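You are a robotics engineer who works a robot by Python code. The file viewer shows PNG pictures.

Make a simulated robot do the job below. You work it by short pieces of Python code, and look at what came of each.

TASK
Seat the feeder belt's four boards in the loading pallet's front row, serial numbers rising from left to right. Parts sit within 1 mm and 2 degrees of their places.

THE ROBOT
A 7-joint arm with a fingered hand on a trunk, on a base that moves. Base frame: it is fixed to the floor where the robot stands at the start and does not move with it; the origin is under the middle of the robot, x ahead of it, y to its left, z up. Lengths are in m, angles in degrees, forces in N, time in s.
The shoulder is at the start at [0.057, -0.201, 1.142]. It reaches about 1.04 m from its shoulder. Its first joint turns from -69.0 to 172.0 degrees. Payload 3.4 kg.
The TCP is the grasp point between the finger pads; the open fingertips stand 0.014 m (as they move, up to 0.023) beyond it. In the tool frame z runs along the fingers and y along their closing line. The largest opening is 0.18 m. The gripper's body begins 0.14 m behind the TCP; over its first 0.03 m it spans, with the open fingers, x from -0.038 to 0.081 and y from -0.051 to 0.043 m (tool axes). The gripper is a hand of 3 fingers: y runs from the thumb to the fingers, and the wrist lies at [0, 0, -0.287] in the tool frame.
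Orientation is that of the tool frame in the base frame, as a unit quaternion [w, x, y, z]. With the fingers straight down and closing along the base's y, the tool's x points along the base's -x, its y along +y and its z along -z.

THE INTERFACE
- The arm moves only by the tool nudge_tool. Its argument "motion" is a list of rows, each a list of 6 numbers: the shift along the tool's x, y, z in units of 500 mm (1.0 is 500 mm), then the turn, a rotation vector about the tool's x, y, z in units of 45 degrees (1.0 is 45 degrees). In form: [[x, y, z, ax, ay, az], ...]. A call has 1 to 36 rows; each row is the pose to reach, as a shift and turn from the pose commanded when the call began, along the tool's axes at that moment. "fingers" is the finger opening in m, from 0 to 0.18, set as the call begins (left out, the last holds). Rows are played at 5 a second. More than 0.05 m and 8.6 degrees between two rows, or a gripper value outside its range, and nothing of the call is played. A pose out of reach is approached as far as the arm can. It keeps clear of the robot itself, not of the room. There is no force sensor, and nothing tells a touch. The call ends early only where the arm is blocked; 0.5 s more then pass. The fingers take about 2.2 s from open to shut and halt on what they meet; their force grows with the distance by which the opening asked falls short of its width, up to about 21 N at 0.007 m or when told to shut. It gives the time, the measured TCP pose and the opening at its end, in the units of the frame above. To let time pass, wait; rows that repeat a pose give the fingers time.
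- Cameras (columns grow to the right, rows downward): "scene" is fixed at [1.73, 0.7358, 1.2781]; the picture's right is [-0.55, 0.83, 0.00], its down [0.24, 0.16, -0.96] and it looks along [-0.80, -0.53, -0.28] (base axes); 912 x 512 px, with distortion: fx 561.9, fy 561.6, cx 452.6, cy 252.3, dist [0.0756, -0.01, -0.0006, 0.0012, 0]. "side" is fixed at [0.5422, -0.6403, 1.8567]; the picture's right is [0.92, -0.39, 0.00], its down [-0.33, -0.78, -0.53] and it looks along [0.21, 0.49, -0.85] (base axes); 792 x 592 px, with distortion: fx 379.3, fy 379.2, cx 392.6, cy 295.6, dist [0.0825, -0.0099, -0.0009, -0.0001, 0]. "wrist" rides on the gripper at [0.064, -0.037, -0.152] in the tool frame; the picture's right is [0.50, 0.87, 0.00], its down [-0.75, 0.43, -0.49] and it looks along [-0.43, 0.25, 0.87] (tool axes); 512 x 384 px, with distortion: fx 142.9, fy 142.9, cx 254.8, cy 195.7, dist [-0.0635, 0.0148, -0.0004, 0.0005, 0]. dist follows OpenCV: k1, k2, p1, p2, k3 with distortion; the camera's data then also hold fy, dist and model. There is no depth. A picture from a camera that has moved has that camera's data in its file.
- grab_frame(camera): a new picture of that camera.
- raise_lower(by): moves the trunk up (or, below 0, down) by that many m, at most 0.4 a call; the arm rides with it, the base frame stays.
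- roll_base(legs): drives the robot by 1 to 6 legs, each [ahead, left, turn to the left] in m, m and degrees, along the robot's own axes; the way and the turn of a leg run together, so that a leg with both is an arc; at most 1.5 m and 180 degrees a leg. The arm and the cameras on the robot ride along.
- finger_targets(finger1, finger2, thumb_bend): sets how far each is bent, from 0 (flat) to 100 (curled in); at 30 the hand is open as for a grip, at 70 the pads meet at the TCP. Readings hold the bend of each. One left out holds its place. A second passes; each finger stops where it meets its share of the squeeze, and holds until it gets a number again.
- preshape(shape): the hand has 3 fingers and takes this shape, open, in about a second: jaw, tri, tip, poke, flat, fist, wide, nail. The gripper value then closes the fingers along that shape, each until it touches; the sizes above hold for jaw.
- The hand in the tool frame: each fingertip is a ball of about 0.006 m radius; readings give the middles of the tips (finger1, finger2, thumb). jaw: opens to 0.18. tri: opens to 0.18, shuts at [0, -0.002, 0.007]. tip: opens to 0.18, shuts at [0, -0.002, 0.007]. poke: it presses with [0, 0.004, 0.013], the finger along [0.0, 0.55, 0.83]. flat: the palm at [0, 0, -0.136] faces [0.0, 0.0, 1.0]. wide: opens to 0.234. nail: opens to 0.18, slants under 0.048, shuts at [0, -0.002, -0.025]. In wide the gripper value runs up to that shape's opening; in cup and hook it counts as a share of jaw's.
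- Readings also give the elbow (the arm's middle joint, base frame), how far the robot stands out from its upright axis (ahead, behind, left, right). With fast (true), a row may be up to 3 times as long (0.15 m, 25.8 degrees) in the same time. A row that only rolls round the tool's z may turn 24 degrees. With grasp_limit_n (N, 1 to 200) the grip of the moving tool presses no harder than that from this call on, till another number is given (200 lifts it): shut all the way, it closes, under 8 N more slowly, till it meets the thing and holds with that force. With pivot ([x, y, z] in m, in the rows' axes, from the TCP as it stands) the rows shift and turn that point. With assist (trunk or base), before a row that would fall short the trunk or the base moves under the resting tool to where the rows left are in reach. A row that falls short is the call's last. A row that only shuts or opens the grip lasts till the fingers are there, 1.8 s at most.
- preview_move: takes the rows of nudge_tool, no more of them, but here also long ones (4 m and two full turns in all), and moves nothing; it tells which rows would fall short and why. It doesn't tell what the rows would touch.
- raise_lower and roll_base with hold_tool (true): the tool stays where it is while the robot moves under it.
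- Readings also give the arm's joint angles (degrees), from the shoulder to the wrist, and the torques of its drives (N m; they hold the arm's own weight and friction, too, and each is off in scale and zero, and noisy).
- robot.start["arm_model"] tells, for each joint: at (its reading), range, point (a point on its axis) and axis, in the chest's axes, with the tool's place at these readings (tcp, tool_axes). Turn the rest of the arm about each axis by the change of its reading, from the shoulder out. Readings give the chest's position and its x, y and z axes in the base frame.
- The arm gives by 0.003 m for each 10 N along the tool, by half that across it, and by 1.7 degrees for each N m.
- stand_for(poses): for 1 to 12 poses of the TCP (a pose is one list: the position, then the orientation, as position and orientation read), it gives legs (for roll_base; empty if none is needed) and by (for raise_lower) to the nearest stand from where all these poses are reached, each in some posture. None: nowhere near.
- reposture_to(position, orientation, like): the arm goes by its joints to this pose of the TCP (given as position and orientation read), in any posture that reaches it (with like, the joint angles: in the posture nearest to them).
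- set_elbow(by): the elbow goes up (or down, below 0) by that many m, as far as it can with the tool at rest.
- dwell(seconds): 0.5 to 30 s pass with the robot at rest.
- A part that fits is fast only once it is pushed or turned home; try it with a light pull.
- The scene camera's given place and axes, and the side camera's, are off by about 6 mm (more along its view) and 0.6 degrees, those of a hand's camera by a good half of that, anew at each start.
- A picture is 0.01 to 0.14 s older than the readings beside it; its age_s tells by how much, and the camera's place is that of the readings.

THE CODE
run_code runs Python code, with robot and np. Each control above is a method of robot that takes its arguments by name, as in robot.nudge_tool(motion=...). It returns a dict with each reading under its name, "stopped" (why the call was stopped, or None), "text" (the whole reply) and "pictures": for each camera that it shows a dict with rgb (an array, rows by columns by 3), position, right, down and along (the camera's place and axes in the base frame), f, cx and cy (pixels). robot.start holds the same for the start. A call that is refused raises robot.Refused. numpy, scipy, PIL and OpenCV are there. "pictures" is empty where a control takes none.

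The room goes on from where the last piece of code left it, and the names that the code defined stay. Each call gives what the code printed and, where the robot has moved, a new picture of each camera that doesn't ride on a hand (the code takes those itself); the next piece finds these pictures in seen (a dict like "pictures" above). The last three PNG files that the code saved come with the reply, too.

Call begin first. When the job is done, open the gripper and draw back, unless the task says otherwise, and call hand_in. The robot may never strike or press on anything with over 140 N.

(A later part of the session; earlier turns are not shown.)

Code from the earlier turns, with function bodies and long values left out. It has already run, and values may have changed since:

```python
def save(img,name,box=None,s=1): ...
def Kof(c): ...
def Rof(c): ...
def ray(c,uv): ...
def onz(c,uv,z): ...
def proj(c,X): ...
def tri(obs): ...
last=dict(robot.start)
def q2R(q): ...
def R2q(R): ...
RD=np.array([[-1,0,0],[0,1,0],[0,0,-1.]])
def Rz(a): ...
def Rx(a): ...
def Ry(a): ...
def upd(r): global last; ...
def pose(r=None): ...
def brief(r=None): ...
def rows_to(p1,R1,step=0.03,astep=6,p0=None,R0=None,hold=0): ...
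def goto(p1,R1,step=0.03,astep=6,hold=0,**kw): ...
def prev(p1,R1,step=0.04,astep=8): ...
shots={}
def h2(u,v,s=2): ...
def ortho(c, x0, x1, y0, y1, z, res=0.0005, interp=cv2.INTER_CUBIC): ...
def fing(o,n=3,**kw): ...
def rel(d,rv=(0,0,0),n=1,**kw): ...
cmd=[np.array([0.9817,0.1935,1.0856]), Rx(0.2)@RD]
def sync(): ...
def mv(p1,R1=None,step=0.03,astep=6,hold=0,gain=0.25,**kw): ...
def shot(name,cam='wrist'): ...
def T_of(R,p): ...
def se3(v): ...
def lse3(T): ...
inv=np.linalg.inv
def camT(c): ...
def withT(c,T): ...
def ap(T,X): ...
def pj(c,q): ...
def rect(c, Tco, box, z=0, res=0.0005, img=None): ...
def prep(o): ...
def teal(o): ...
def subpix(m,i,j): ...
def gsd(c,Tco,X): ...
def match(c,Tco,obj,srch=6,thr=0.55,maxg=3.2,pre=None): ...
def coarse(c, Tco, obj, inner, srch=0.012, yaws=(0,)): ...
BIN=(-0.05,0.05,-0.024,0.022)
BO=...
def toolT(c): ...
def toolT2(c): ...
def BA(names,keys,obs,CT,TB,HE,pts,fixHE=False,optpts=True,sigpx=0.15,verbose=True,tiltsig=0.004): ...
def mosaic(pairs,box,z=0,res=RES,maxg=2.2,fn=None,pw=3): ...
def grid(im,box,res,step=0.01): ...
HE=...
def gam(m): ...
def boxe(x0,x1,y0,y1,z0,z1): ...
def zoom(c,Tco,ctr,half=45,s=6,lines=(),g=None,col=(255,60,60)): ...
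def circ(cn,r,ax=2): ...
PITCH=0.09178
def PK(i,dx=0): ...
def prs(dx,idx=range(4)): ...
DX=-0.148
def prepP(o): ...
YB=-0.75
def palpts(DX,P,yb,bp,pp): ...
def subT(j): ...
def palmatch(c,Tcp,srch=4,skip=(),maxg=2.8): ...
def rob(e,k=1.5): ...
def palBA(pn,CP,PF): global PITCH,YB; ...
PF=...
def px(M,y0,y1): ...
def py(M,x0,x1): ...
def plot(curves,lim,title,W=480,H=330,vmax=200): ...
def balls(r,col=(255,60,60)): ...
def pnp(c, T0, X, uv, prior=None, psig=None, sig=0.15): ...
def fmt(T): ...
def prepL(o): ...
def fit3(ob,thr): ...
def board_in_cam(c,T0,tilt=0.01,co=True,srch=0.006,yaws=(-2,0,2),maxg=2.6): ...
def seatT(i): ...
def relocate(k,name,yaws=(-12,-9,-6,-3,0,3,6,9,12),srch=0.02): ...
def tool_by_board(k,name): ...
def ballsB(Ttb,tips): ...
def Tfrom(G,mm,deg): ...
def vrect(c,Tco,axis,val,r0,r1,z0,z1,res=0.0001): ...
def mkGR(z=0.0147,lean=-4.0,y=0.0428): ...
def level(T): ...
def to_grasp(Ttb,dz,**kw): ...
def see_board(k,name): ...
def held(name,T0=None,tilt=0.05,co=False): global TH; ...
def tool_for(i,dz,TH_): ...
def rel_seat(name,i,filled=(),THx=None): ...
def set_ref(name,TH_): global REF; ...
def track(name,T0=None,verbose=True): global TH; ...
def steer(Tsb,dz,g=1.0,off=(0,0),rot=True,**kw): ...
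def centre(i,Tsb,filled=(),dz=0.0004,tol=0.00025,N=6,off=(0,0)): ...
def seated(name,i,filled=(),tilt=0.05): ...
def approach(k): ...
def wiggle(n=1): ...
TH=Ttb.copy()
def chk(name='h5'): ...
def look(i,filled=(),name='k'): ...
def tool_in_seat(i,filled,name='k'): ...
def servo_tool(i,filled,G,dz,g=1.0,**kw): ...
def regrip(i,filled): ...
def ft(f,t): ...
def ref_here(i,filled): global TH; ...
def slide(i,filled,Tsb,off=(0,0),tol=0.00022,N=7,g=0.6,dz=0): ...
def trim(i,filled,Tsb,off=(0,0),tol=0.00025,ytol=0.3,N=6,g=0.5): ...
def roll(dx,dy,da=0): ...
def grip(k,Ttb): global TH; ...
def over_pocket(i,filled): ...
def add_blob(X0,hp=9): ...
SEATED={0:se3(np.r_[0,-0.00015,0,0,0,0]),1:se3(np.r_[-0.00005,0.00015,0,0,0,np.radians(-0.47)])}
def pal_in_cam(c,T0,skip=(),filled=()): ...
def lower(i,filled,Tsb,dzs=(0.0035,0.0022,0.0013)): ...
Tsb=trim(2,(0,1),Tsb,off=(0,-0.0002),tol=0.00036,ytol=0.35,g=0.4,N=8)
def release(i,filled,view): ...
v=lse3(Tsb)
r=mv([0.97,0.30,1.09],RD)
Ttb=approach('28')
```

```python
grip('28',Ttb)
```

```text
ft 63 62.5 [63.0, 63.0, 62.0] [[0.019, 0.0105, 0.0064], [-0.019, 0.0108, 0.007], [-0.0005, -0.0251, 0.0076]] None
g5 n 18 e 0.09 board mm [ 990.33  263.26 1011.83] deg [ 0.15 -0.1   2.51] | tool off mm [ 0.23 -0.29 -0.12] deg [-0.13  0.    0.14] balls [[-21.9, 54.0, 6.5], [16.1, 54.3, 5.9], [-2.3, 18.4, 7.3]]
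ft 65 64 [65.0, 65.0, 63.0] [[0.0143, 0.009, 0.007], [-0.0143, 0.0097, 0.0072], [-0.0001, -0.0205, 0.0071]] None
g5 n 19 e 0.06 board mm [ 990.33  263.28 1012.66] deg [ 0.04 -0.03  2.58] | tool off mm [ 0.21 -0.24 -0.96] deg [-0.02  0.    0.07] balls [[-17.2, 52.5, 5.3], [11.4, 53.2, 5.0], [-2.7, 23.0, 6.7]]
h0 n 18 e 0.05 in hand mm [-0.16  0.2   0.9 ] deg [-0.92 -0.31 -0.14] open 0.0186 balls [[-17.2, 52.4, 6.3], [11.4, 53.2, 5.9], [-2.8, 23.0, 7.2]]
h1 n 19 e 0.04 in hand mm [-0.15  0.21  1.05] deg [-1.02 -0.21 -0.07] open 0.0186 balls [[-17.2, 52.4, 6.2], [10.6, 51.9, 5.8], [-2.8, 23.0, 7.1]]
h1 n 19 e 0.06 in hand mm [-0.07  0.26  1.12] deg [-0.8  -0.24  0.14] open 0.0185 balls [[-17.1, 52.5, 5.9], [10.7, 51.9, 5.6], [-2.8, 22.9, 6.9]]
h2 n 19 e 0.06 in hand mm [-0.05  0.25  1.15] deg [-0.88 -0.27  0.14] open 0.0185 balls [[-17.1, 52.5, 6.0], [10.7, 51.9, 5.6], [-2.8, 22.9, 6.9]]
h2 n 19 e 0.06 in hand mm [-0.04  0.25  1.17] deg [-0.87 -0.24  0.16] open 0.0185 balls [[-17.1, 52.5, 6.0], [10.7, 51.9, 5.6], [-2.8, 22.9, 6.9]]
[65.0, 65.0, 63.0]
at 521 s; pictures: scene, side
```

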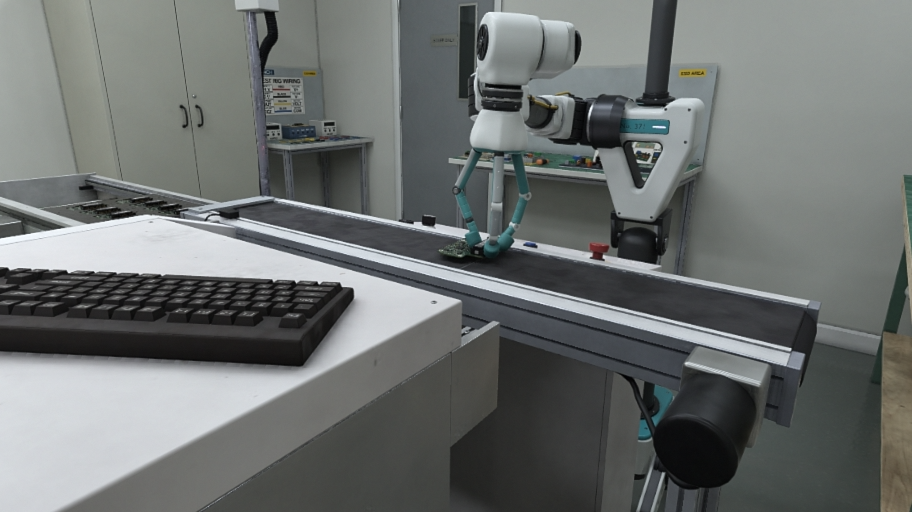

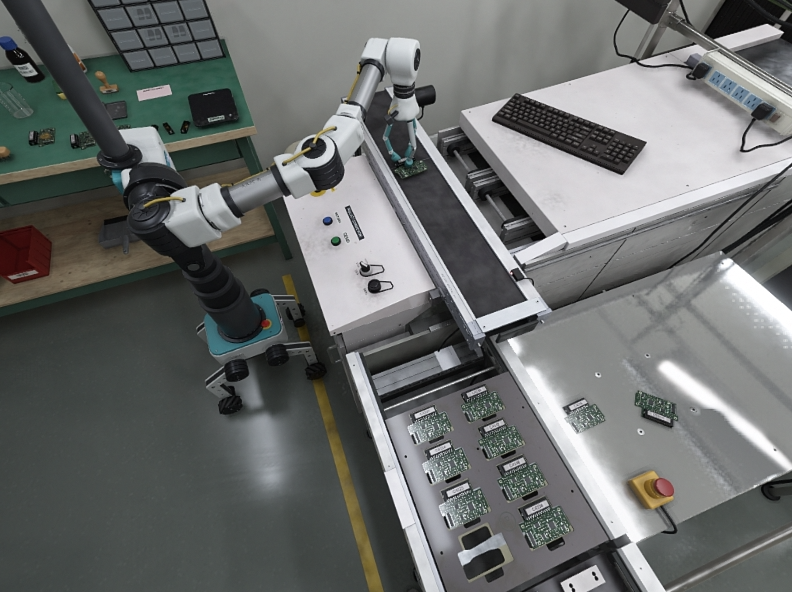

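```python
set_ref('h2',TH)
mv([0.975,cmd[0][1]-0.01,1.075],step=0.008); chk()
mv([0.97,0.10,1.075],step=0.02); chk()
roll(0,-0.315); chk()
mv([0.95,-0.32,1.075],step=0.02); chk()
Tt=tool_for(3,0.02,TH); print(Tt[:3,3])
Tsb=over_pocket(3,(0,1,2))
rel_seat('k',3,(0,1,2))
save(shots['k']['rgb'],'a.png',None,2)
```

```text
in hand since ref mm [0.01 0.01 0.1 ] deg [-0.03 -0.12 -0.  ] n 21 e 0.03
  in hand since ref mm [0.04 0.01 0.03] deg [-0.13  0.02 -0.01] n 21 e 0.04
base [0.2458, 0.0225, 0.0] tcp [0.9706, -0.2116, 1.0771] chest [0.2791, 0.0183, 1.1777]
  in hand since ref mm [ 0.07 -0.01  0.07] deg [-0.09 -0.1   0.  ] n 21 e 0.04
  in hand since ref mm [ 0.14 -0.01  0.03] deg [-0.03 -0.28  0.02] n 20 e 0.05
[ 0.7087 -0.6898  0.8831]
  in hand since ref mm [ 0.17 -0.02  0.12] deg [-0.07 -0.59 -0.01] n 20 e 0.06
  in hand since ref mm [ 0.2  -0.03  0.09] deg [ 0.09 -0.41  0.14] n 20 e 0.06
t 539.7 p [ 0.7507 -0.6915  0.9404] rot [-2.07  0.42 -1.96] open 0.0184 stop None elbow [0.407, -0.5482, 1.1718] J [89.5, 77.4, -73.8, 73.2, 83.2, -100.1, -93.3]
t 541.1 p [ 0.7093 -0.6912  0.8846] rot [-2.18  0.42 -1.84] open 0.0184 stop None elbow [0.3592, -0.5574, 1.1683] J [81.9, 85.3, -75.8, 83.0, 86.2, -91.2, -90.6]
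SEAT mm [ 0.21 -0.96 20.99] deg [-0.11 -0.16  0.43] | hand mm [ 0.23 -0.04  0.15] deg [ 0.11 -0.5   0.2 ] | tq [9.34, 7.84, 14.86, -0.89]
SEAT mm [ 0.01 -0.47  8.58] deg [ 0.03 -0.08 -0.11] | hand mm [ 0.23 -0.04  0.13] deg [ 0.07 -0.48  0.19] | tq [9.63, 6.94, 14.85, -0.92]
SEAT mm [-0.87 -0.44  5.28] deg [-0.05  0.14 -0.09] | hand mm [ 0.24 -0.04  0.1 ] deg [ 0.08 -0.48  0.19] | tq [10.18, 7.88, 14.71, -1.59]
  pallet n [ 0  0  6  7 11  6 12  0  6] e 0.19 PF err mm [0.07 0.51 0.29] deg [0.04 0.17 0.07] sd [0.07 0.07 0.22 0.03 0.07 0.02]
  BOARD vs SEAT mm [-0.87 -0.44  5.28] deg [-0.05  0.14 -0.09]
at 543 s; pictures: scene, side, a.png
```

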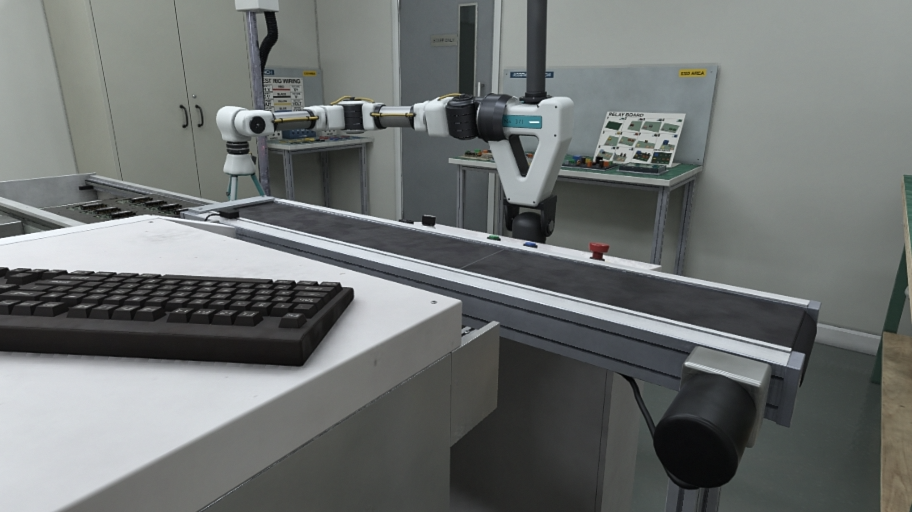

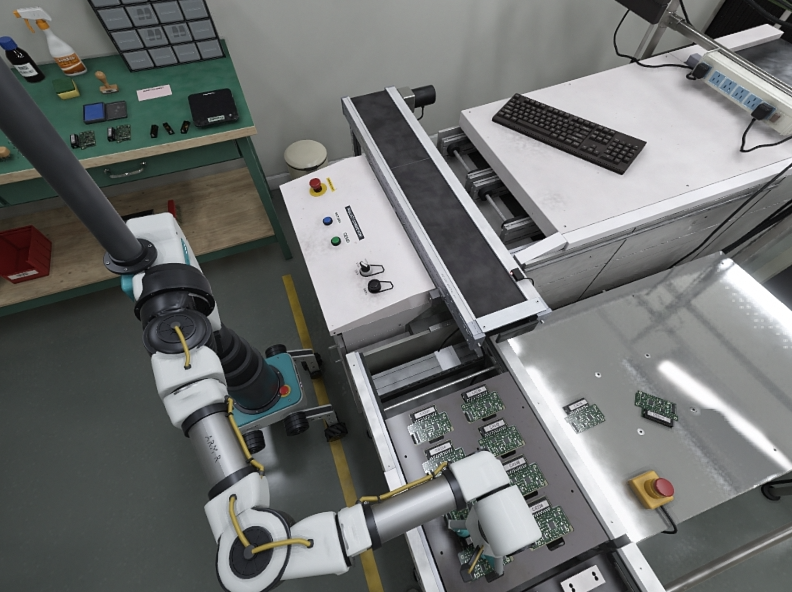

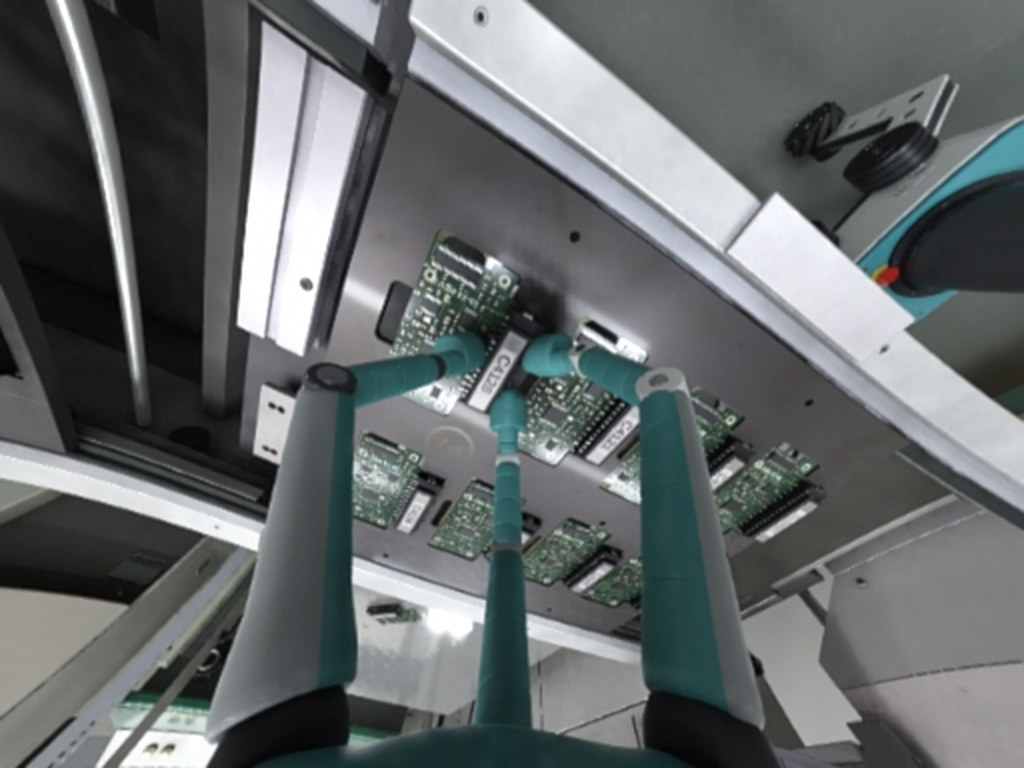

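```python
F3=(0,1,2)
Tsb=lower(3,F3,Tsb,dzs=(0.0035,0.0023,0.0015)); print(last['bend'],ballsB(TH,last['fingertips']))
```

```text
SEAT mm [-0.14  0.72  5.42] deg [-0.29  0.54 -0.13] | hand mm [ 0.23 -0.05  0.1 ] deg [ 0.   -0.4   0.17] | tq [9.77, 7.61, 15.03, -1.27]
SEAT mm [0.54 0.26 5.49] deg [-0.23  0.49 -0.09] | hand mm [ 0.24 -0.05  0.09] deg [ 0.04 -0.43  0.18] | tq [10.16, 7.66, 14.83, -1.35]
SEAT mm [-0.24  0.07  6.63] deg [-0.22  0.46 -0.09] | hand mm [ 0.24 -0.04  0.1 ] deg [ 0.06 -0.41  0.19] | tq [10.18, 8.09, 14.95, -1.43]
down to 0.0035
SEAT mm [ 0.38 -0.39  3.64] deg [-0.21  0.48 -0.07] | hand mm [ 0.25 -0.04  0.08] deg [ 0.06 -0.43  0.19] | tq [9.98, 8.55, 15.07, -1.24]
down to 0.0023
SEAT mm [0.32 0.04 2.73] deg [-0.21  0.51 -0.08] | hand mm [ 0.24 -0.04  0.11] deg [ 0.08 -0.41  0.2 ] | tq [9.85, 8.53, 15.07, -1.44]
down to 0.0015
SEAT mm [0.26 0.38 1.79] deg [-0.22  0.51 -0.08] | hand mm [ 0.23 -0.04  0.08] deg [ 0.07 -0.41  0.2 ] | tq [9.99, 8.66, 15.02, -1.36]
[66.0, 65.0, 63.0] [[-17.1, 52.8, 7.0], [10.7, 51.9, 5.3], [-2.9, 23.0, 6.8]]
at 549 s; pictures: scene, side
```

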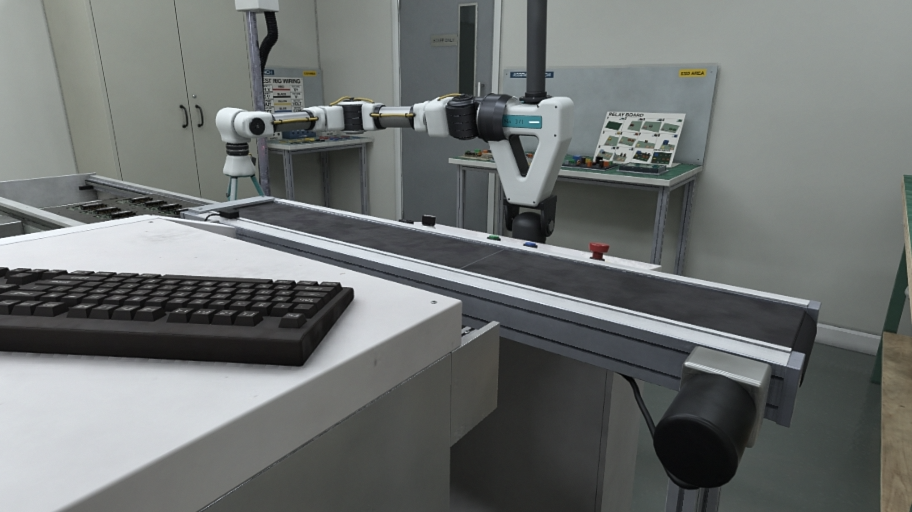

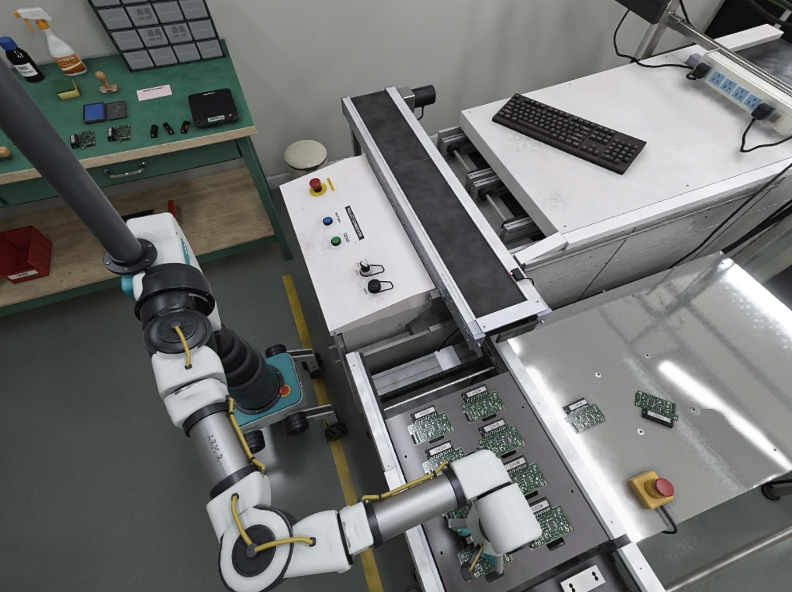

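```python
T3=release(3,F3,[0.724,-0.70,0.90]); brief()
```

```text
[60.0, 60.0, 60.0] [[0.025, 0.0155, 0.0066], [-0.0261, 0.0144, 0.0067], [0.0007, -0.0299, 0.0065]] [9.14, 7.98, 13.44, -1.55]
k pocket 3 n 48 18 BOARD vs SEAT mm [0.08 0.08 0.08] deg [ 0.   -0.   -1.37] sd [0.09 0.07 0.33 0.21 0.2  0.11]
v3 pocket 3 n 78 40 BOARD vs SEAT mm [ 0.22  0.13 -0.64] deg [-0.14 -0.39 -1.49] sd [0.08 0.04 0.3  0.44 0.31 0.08]
t 554.1 p [ 0.7218 -0.7002  0.9006] rot [-0.11 -0.11  0.11] open 0.1412 stop None elbow [0.3809, -0.5544, 1.1684] J [83.2, 82.0, -73.1, 76.0, 86.7, -94.3, -96.4]
at 554 s; pictures: scene, side, a.png
```

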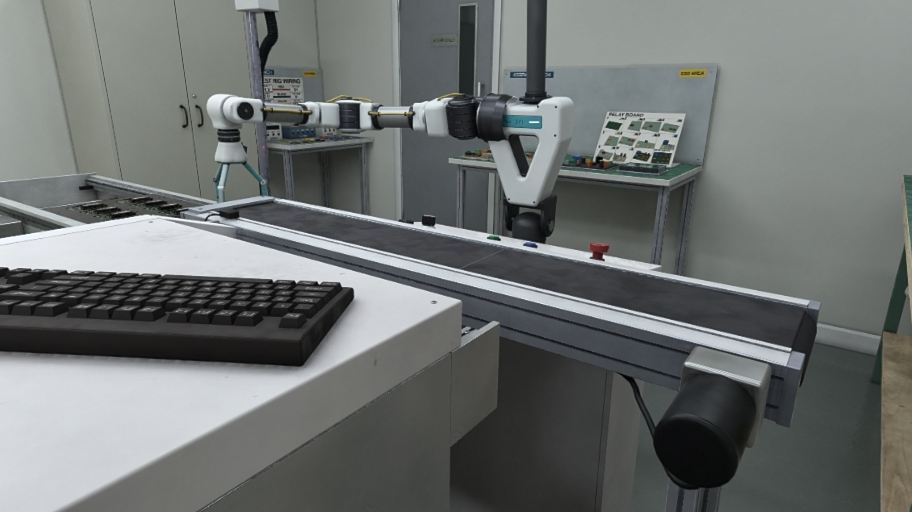

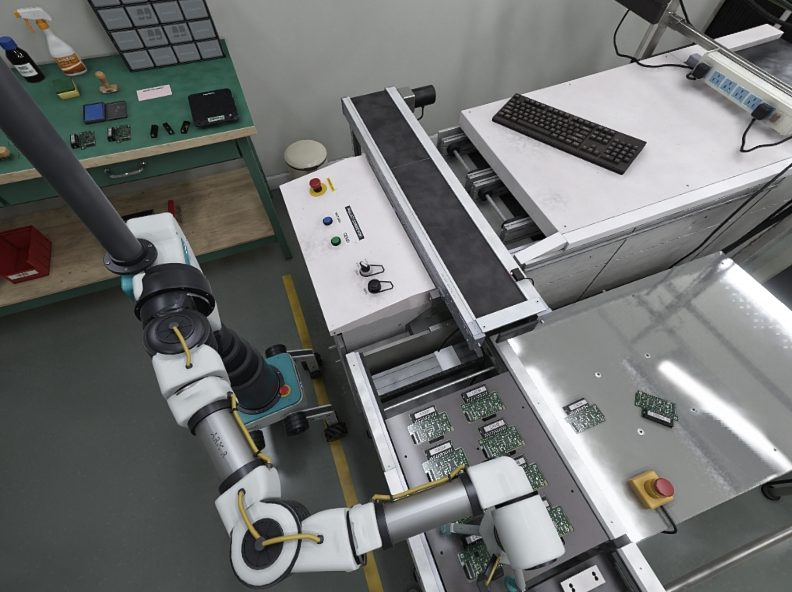

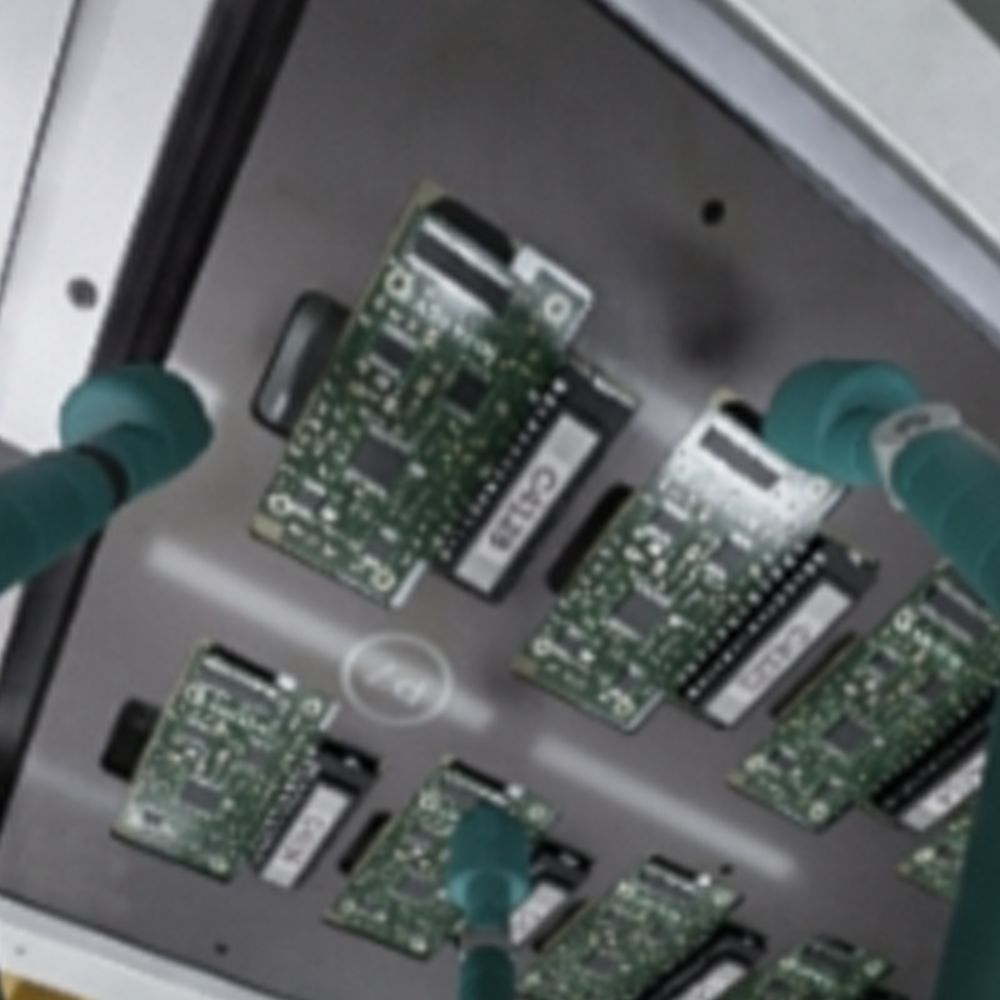

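```python
GRL=mkGR(z=0.0152,lean=0,y=0.0433)
regrip(3,F3)
ft(63,62.5); upd(robot.dwell(seconds=1)); shot('k'); seated('k',3,F3,tilt=0.004)
ft(63.8,63); upd(robot.dwell(seconds=2)); Tsb=ref_here(3,F3)
```

```text
tool off mm [ 0.7  -0.61 29.51] deg [-0.1   0.07 -0.04] [9.8, 7.13, 14.73, -1.15]
tool off mm [0.14 0.22 8.74] deg [-0.14  0.06 -0.02] [9.11, 9.25, 14.77, -1.08]
tool off mm [0.03 0.81 2.94] deg [-0.12  0.11 -0.03] [9.45, 8.93, 14.78, -1.08]
tool off mm [-0.31 -0.12  1.08] deg [-0.14  0.08 -0.02] [9.21, 8.82, 14.87, -1.07]
tool off mm [-0.18 -0.13  1.15] deg [-0.13  0.05 -0.02] [9.89, 8.97, 14.76, -1.19] [[-24.5, 56.5, 8.8], [20.0, 57.9, 9.3], [-3.3, 18.3, 9.0]]
k pocket 3 n 42 15 BOARD vs SEAT mm [ 0.04 -0.    0.58] deg [ 1.05 -1.15 -1.36] sd [0.13 0.11 0.64 1.1  0.65 0.18]
ft 63 62.5 [63.0, 63.0, 62.0] [[0.0191, 0.0107, 0.0074], [-0.0188, 0.0108, 0.0063], [-0.0003, -0.024, 0.0077]] None
k pocket 3 n 40 15 BOARD vs SEAT mm [0.02 0.01 0.08] deg [ 0.01 -0.07 -1.4 ] sd [0.12 0.08 0.43 0.22 0.22 0.14]
ft 63.8 63 [63.0, 63.0, 63.0] [[0.0191, 0.0107, 0.0074], [-0.0188, 0.0108, 0.0063], [0.0, -0.0217, 0.0075]] None
kref pocket 3 n 40 15 BOARD vs SEAT mm [0.05 0.01 0.01] deg [ 0.02 -0.07 -1.4 ] sd [0.12 0.08 0.42 0.22 0.22 0.14]
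[[-23.6, 53.3, 8.9], [14.2, 54.3, 9.9], [-3.8, 21.4, 8.8]]
at 565 s; pictures: scene, side
```

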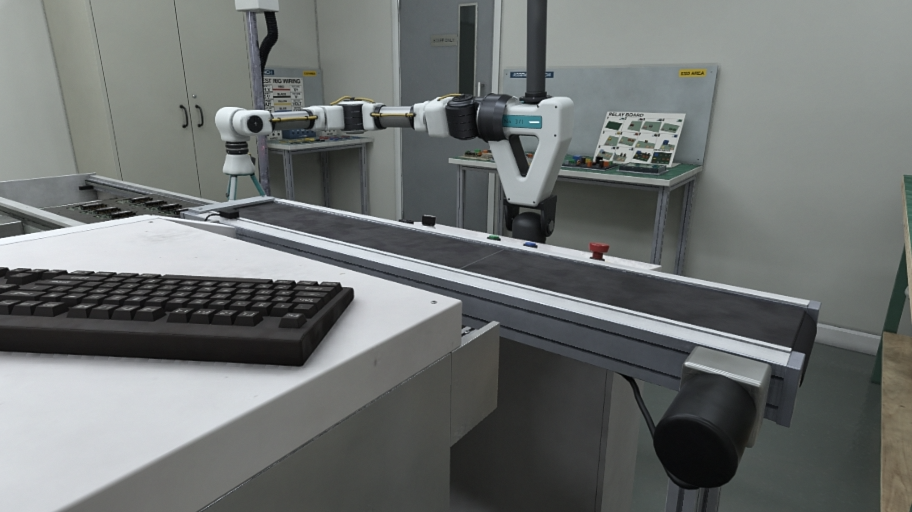

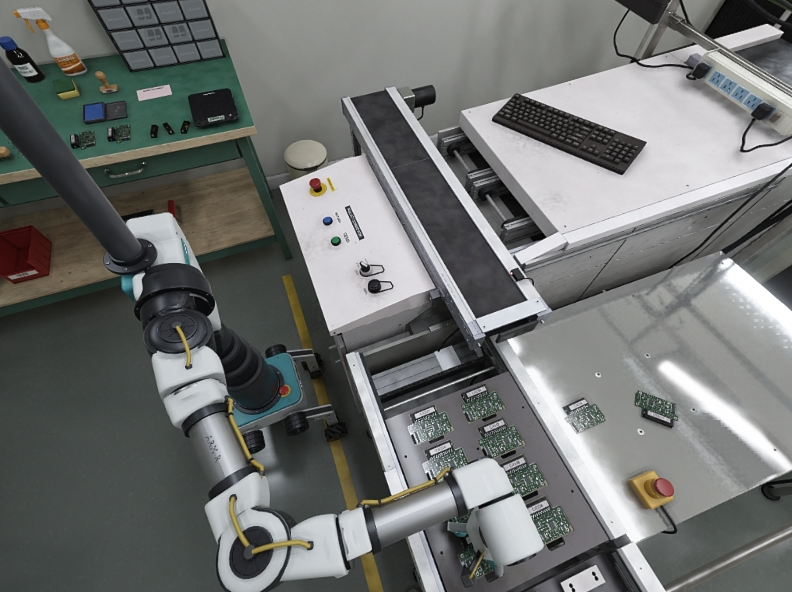

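```python
mv(cmd[0]-[0,0,0.0007],hold=3,gain=0)
Tsb=ref_here(3,F3)
ft(64.4,63.3); upd(robot.dwell(seconds=2.5)); Tsb=ref_here(3,F3)
```

```text
kref pocket 3 n 41 15 BOARD vs SEAT mm [ 0.37  0.46 -0.06] deg [ 0.03 -0.03 -0.73] sd [0.11 0.08 0.39 0.22 0.22 0.13]
[[-23.0, 53.2, 7.7], [14.9, 53.8, 8.7], [-3.4, 20.2, 7.4]]
ft 64.4 63.3 [64.0, 64.0, 62.0] [[0.0183, 0.0104, 0.0066], [-0.017, 0.0108, 0.0071], [-0.0004, -0.0232, 0.0061]] None
kref pocket 3 n 34 15 BOARD vs SEAT mm [ 0.41 -0.43 -0.13] deg [ 0.   -0.06 -0.51] sd [0.11 0.09 0.42 0.22 0.22 0.14]
[[-20.5, 53.1, 8.6], [13.2, 54.6, 8.4], [-4.0, 22.2, 7.6]]
at 570 s; pictures: scene, side
```

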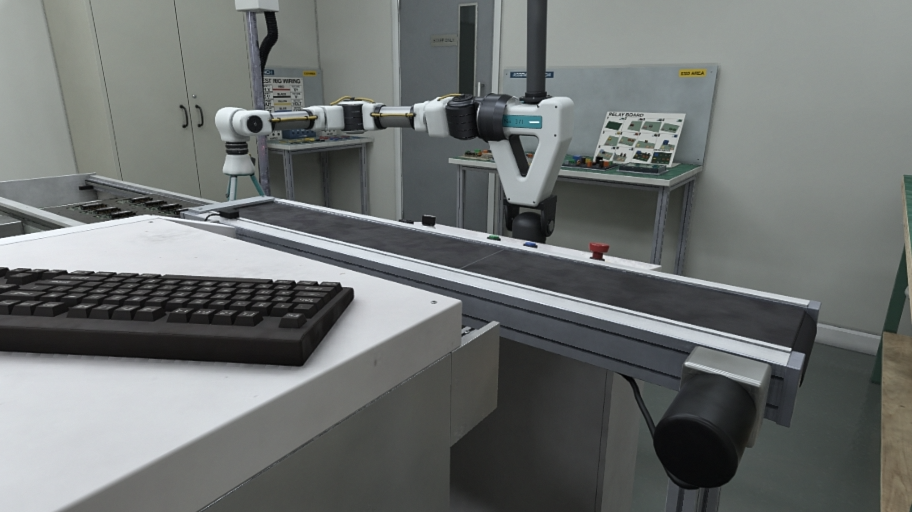

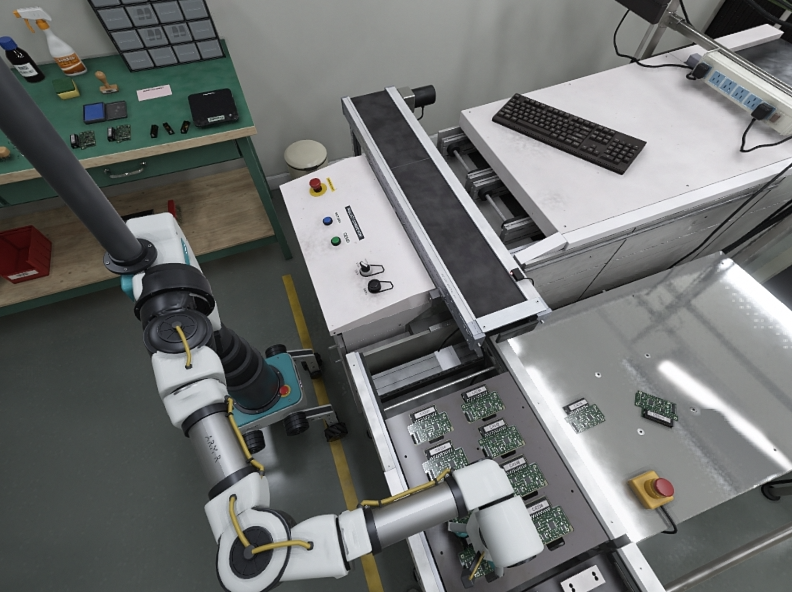

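```python
Tsb=trim(3,F3,Tsb,off=(-0.0001,-0.0001),tol=0.00028,ytol=0.3,g=0.45,N=9); print(last['bend'],ballsB(TH,last['fingertips']))
v=lse3(Tsb)
if np.linalg.norm(v[:2]+0.0001)<0.00035: T3=release(3,F3,[0.724,-0.70,0.90])
```

```text
SEAT mm [-0.1  -0.97 -0.01] deg [-0.1  -0.03  0.12] | hand mm [ 0.3   0.13 -1.11] deg [0.07 0.09 0.65] | tq [8.75, 8.17, 12.84, -0.93]
SEAT mm [-0.49 -0.3  -0.22] deg [ 0.17  0.05 -0.2 ] | hand mm [ 0.1   0.58 -0.01] deg [0.21 0.14 0.34] | tq [9.47, 8.62, 14.17, -0.82]
SEAT mm [-0.13 -0.68 -0.08] deg [ 0.09 -0.24  0.35] | hand mm [ 0.35  0.1  -0.34] deg [ 0.14 -0.04  0.88] | tq [9.22, 7.44, 13.62, -1.33]
SEAT mm [-0.06  0.83 -0.02] deg [-0.1   0.16 -0.05] | hand mm [-0.33  0.4   0.55] deg [-0.12  0.24  0.43] | tq [9.87, 9.67, 14.74, -1.15]
SEAT mm [-0.4   0.26  0.05] deg [-0.12 -0.01 -0.28] | hand mm [-0.49  0.25 -0.03] deg [-0.12  0.06  0.24] | tq [9.59, 8.01, 14.17, -0.81]
SEAT mm [-0.61  1.26  0.14] deg [ 0.09 -0.21 -0.38] | hand mm [-0.73  1.53 -1.31] deg [ 0.21 -0.02  0.16] | tq [8.61, 7.57, 13.1, -0.93]
SEAT mm [-0.11  0.15 -0.17] deg [-0.12 -0.2  -0.52] | hand mm [-1.26  0.57  0.33] deg [-0.08 -0.2  -0.53] | tq [9.25, 8.63, 14.84, -1.54]
SEAT mm [ 0.35 -0.04 -0.17] deg [-0.17 -0.05  0.48] | hand mm [-0.68  0.43  0.33] deg [-0.08  0.06  0.49] | tq [9.25, 8.4, 14.64, -1.63]
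SEAT mm [ 0.69 -0.22 -0.11] deg [-0.12  0.11  0.91] | hand mm [-0.35  0.27  0.04] deg [-0.07  0.15  0.92] | tq [9.54, 8.77, 14.23, -1.21]
[64.0, 64.0, 63.0] [[-19.5, 53.4, 7.0], [13.7, 53.4, 9.3], [-2.3, 21.1, 8.0]]
at 582 s; pictures: scene, side
```

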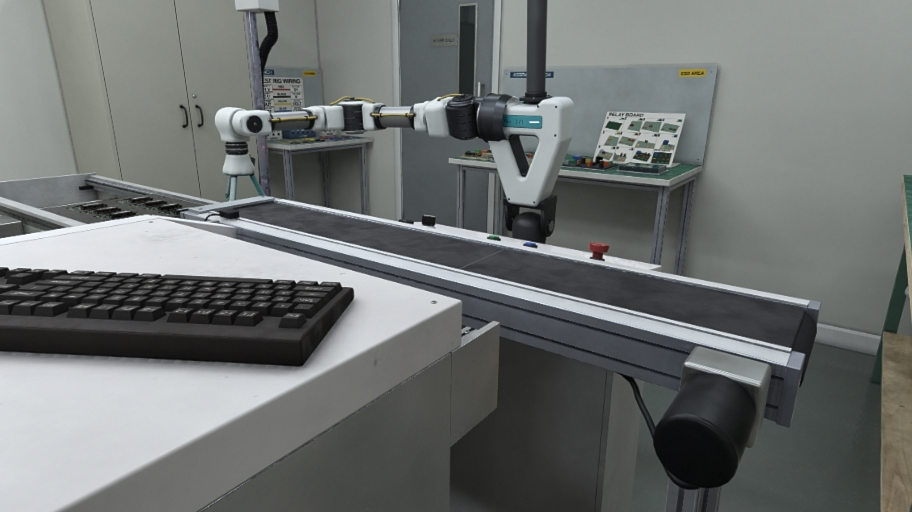

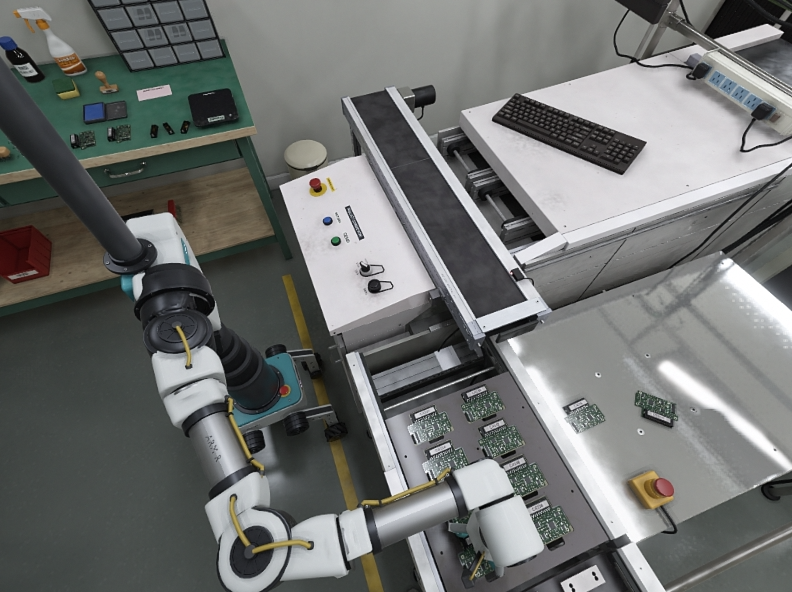

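```python
mv(cmd[0]+[0,0,0.0009],hold=3,gain=0); Tsb=look(3,F3)
for k in range(2):
    upd(robot.dwell(seconds=1.5)); Tsb=look(3,F3)
Tsb=trim(3,F3,Tsb,off=(-0.0001,-0.0001),tol=0.00033,ytol=0.5,g=0.45,N=7); print(last['bend'],ballsB(TH,last['fingertips']))
upd(robot.dwell(seconds=1.0)); Tsb=look(3,F3)
```

```text
SEAT mm [ 0.07 -0.19 -0.05] deg [-0.19 -0.12  0.88] | hand mm [-0.16  0.3   0.02] deg [-0.19  0.05  0.89] | tq [9.65, 10.29, 14.81, -1.39]
SEAT mm [ 0.04 -0.25  0.  ] deg [-0.14 -0.31  0.84] | hand mm [-0.14  0.33 -0.  ] deg [-0.13 -0.14  0.85] | tq [9.64, 9.26, 14.66, -1.42]
SEAT mm [ 0.   -0.28 -0.05] deg [-0.23 -0.22  0.84] | hand mm [-0.19  0.31 -0.02] deg [-0.24 -0.04  0.86] | tq [9.49, 9.46, 14.67, -1.25]
SEAT mm [-0.62 -0.65  0.12] deg [ 0.13 -0.13  0.4 ] | hand mm [-0.13  0.32 -0.28] deg [ 0.11 -0.1   0.9 ] | tq [9.59, 9.32, 15.03, -1.22]
SEAT mm [-0.47 -0.48  0.22] deg [ 0.29 -0.08  0.66] | hand mm [-0.12  0.21 -0.27] deg [ 0.25 -0.05  1.17] | tq [9.62, 8.82, 14.81, -1.18]
SEAT mm [-0.07 -0.83  0.18] deg [ 0.49 -0.02  0.28] | hand mm [ 0.03  0.27 -0.42] deg [ 0.38 -0.12  1.28] | tq [10.13, 8.79, 14.6, -1.21]
SEAT mm [-0.07 -0.8   0.17] deg [ 0.41 -0.04  0.26] | hand mm [-0.    0.26 -0.36] deg [ 0.33 -0.15  1.26] | tq [9.59, 9.18, 14.77, -1.3]
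SEAT mm [ 0.72 -0.01  0.09] deg [ 0.63 -0.11  0.36] | hand mm [ 0.07  0.26 -0.58] deg [ 0.54 -0.16  1.39] | tq [10.15, 8.73, 14.91, -1.13]
SEAT mm [ 0.14 -0.15 -0.02] deg [-0.09 -0.08  0.7 ] | hand mm [0.61 0.18 0.11] deg [-0.22 -0.16  2.2 ] | tq [9.52, 8.53, 14.57, -1.43]
SEAT mm [ 0.09 -0.16  0.01] deg [-0.2   0.07  0.66] | hand mm [0.57 0.14 0.14] deg [-0.33  0.01  2.14] | tq [9.63, 8.73, 14.49, -1.24]
[64.0, 64.0, 63.0] [[-19.0, 53.8, 7.2], [14.0, 53.2, 9.4], [-3.8, 22.1, 6.6]]
SEAT mm [ 0.12 -0.15 -0.01] deg [-0.11 -0.    0.7 ] | hand mm [0.58 0.17 0.14] deg [-0.25 -0.07  2.18] | tq [9.39, 9.11, 14.49, -1.26]
at 593 s; pictures: scene, side
```

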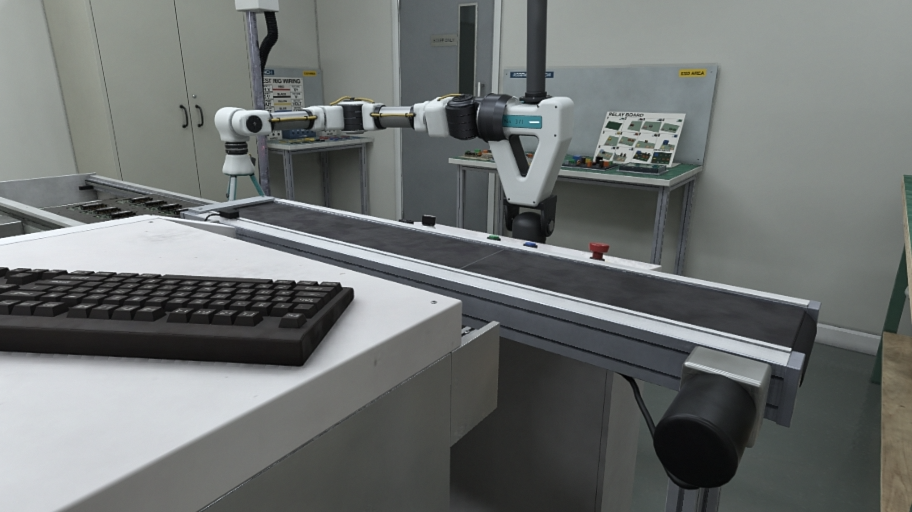

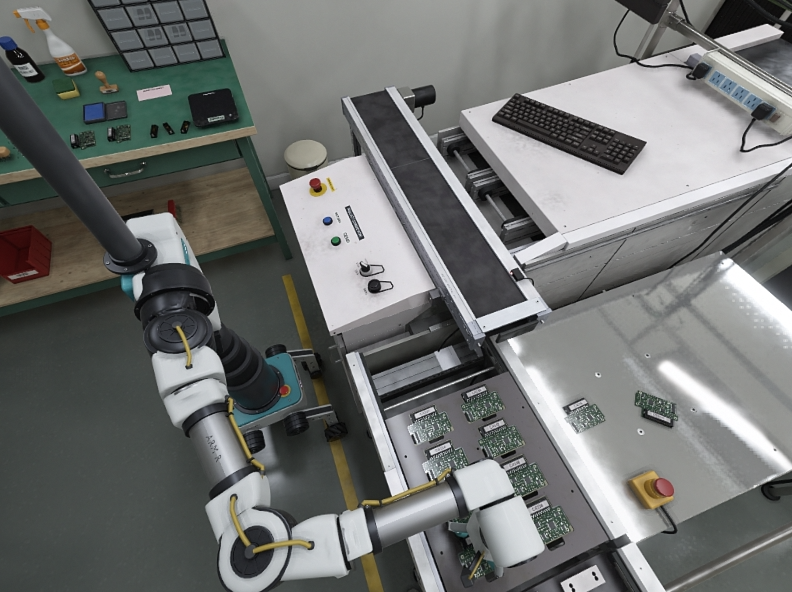

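```python
T3=release(3,F3,[0.724,-0.70,0.90])
```

```text
[60.0, 60.0, 60.0] [[0.0257, 0.0149, 0.0083], [-0.026, 0.0148, 0.0076], [-0.0001, -0.0304, 0.0082]] [9.54, 9.03, 14.68, -1.11]
k pocket 3 n 41 16 BOARD vs SEAT mm [-0.29 -0.21 -0.71] deg [-0.08  0.05  0.11] sd [0.1  0.09 0.39 0.22 0.22 0.14]
v3 pocket 3 n 78 39 BOARD vs SEAT mm [-0.32 -0.12 -0.35] deg [-0.13  0.12  0.04] sd [0.08 0.04 0.32 0.45 0.33 0.08]
at 598 s; pictures: scene, side, a.png
```

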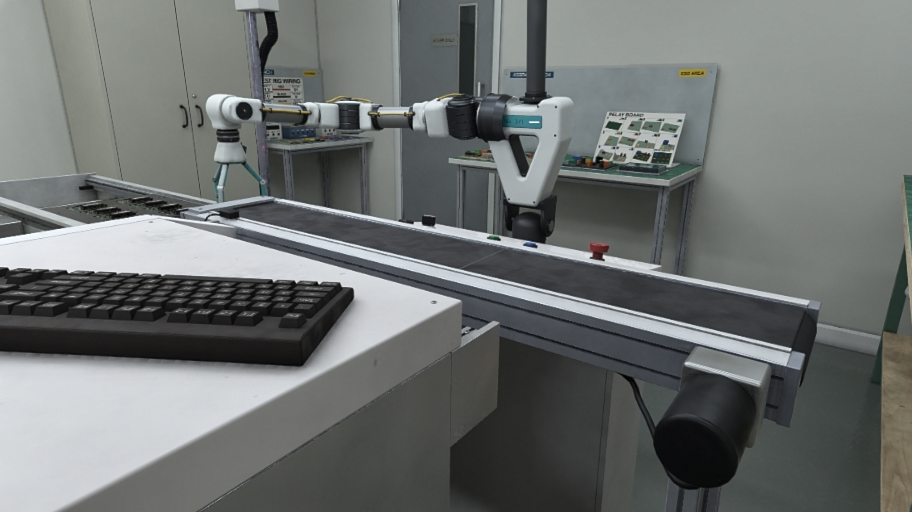

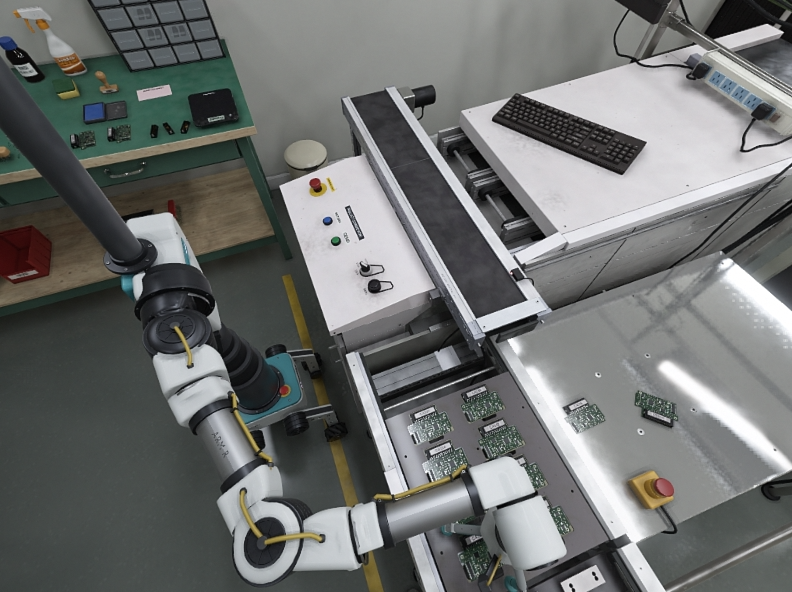

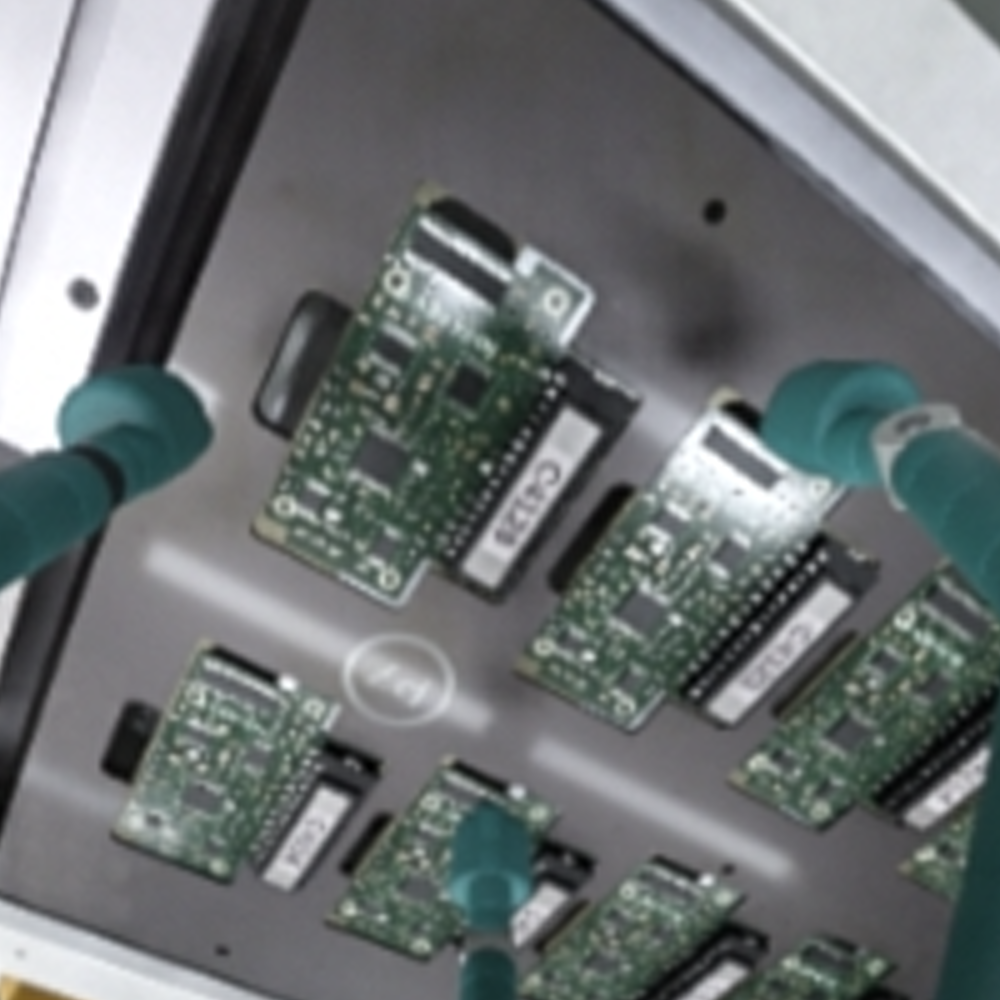

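```python
mv([0.73,-0.68,0.92],RD,fingers=0.18,hold=3)
fn=[]
for i,(x,y) in enumerate([(0.74,-0.68),(0.74,-0.61),(0.74,-0.54),(0.74,-0.47),(0.76,-0.42),(0.82,-0.47),(0.82,-0.55),(0.81,-0.63)]):
    r=mv([x,y,0.915],RD,hold=2); shot('f%d'%i); fn.append('f%d'%i)
    assert not r.get('bad')
mv([0.78,-0.55,1.0],RD)
CF={n:toolT2(shots[n])@HE for n in fn}
TF={'r%d'%i:PF@subT(i) for i in range(4)}; TF.update({'f%d'%i:seatT(i) for i in range(4)})
fobs=[]
for n in fn:
    c=shots[n]
    for k in TF:
        Tco=inv(CF[n])@TF[k]
        if gsd(c,Tco,np.zeros(3))>2.7: continue
        sc_,T=coarse(c,Tco,BO,BIN,srch=0.005,yaws=(-1,0))
        if sc_<0.35: continue
        m=match(c,T,BO,4,thr=0.62,maxg=2.7)
        if len(m)>=6: fobs+=[(n,k,a,uv,q) for a,uv,q in m]
CF,TF,_,_,_=BA(fn,list(TF),fobs,CF,TF,HE,BO['p3'],fixHE=True,optpts=False,verbose=False,tiltsig=0.03)
# frame from the back row
A=np.array([TF['r%d'%i][:3,3] for i in range(4)]); d=A[0]-A[3]; yaw=np.degrees(np.arctan2(-d[0],d[1])); sc=np.linalg.norm(d)/3/PITCH
print('yaw',yaw,'scale',sc)
F=T_of(Rz(yaw),A.mean(0))
for k in TF:
    i=int(k[1]); S_=F@T_of(Rz(YB),[sc*(DX if k[0]=='f' else 0),-sc*PITCH*(i-1.5),0]); D=inv(S_)@TF[k]
    print(k,fmt(D),'board centre off mm',np.round((ap(D,[0,0.0128,0])[0]-[0,0.0128,0])*1000,2))
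bx=(-0.065,0.065,-0.04,0.06)
save(np.hstack([np.clip(mosaic([(shots[n],inv(CF[n])@TF['f%d'%i]) for n in fn],(-0.035,0.035,0.025,0.05),0.0127,0.00015,maxg=1.9),0,255).astype(np.uint8) for i in range(4)]),'a.png')
save(np.hstack([np.clip(mosaic([(shots[n],inv(CF[n])@TF['f%d'%i]) for n in fn],bx,-0.001,0.00025,maxg=1.8),0,255).astype(np.uint8) for i in range(4)]),'b.png')
```

```text
yaw -1.9865760448059764 scale 1.0003853745815519
r0 mm [ 0.01 -0.01  0.1 ] deg [ 0.01 -0.27 -0.11] board centre off mm [ 0.03 -0.01  0.1 ]
r1 mm [-0.02 -0.    0.01] deg [ 0.21 -0.09 -0.01] board centre off mm [-0.02 -0.    0.06]
r2 mm [ 0.01  0.02 -0.04] deg [ 0.3  -0.12  0.06] board centre off mm [-0.01  0.02  0.02]
r3 mm [ 0.01 -0.01 -0.07] deg [ 0.38 -0.    0.13] board centre off mm [-0.02 -0.01  0.02]
f0 mm [-0.15 -0.25 -0.04] deg [-0.08  0.02 -0.05] board centre off mm [-0.14 -0.25 -0.06]
f1 mm [-0.26  0.09 -0.13] deg [ 0.09 -0.07 -0.44] board centre off mm [-0.16  0.09 -0.11]
f2 mm [-0.3  -0.49 -0.22] deg [ 0.19  0.07 -0.89] board centre off mm [-0.1  -0.49 -0.18]
f3 mm [-0.52 -0.39 -0.28] deg [ 0.17 -0.19  0.22] board centre off mm [-0.57 -0.39 -0.25]
at 611 s; pictures: scene, side, a.png, b.png
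```

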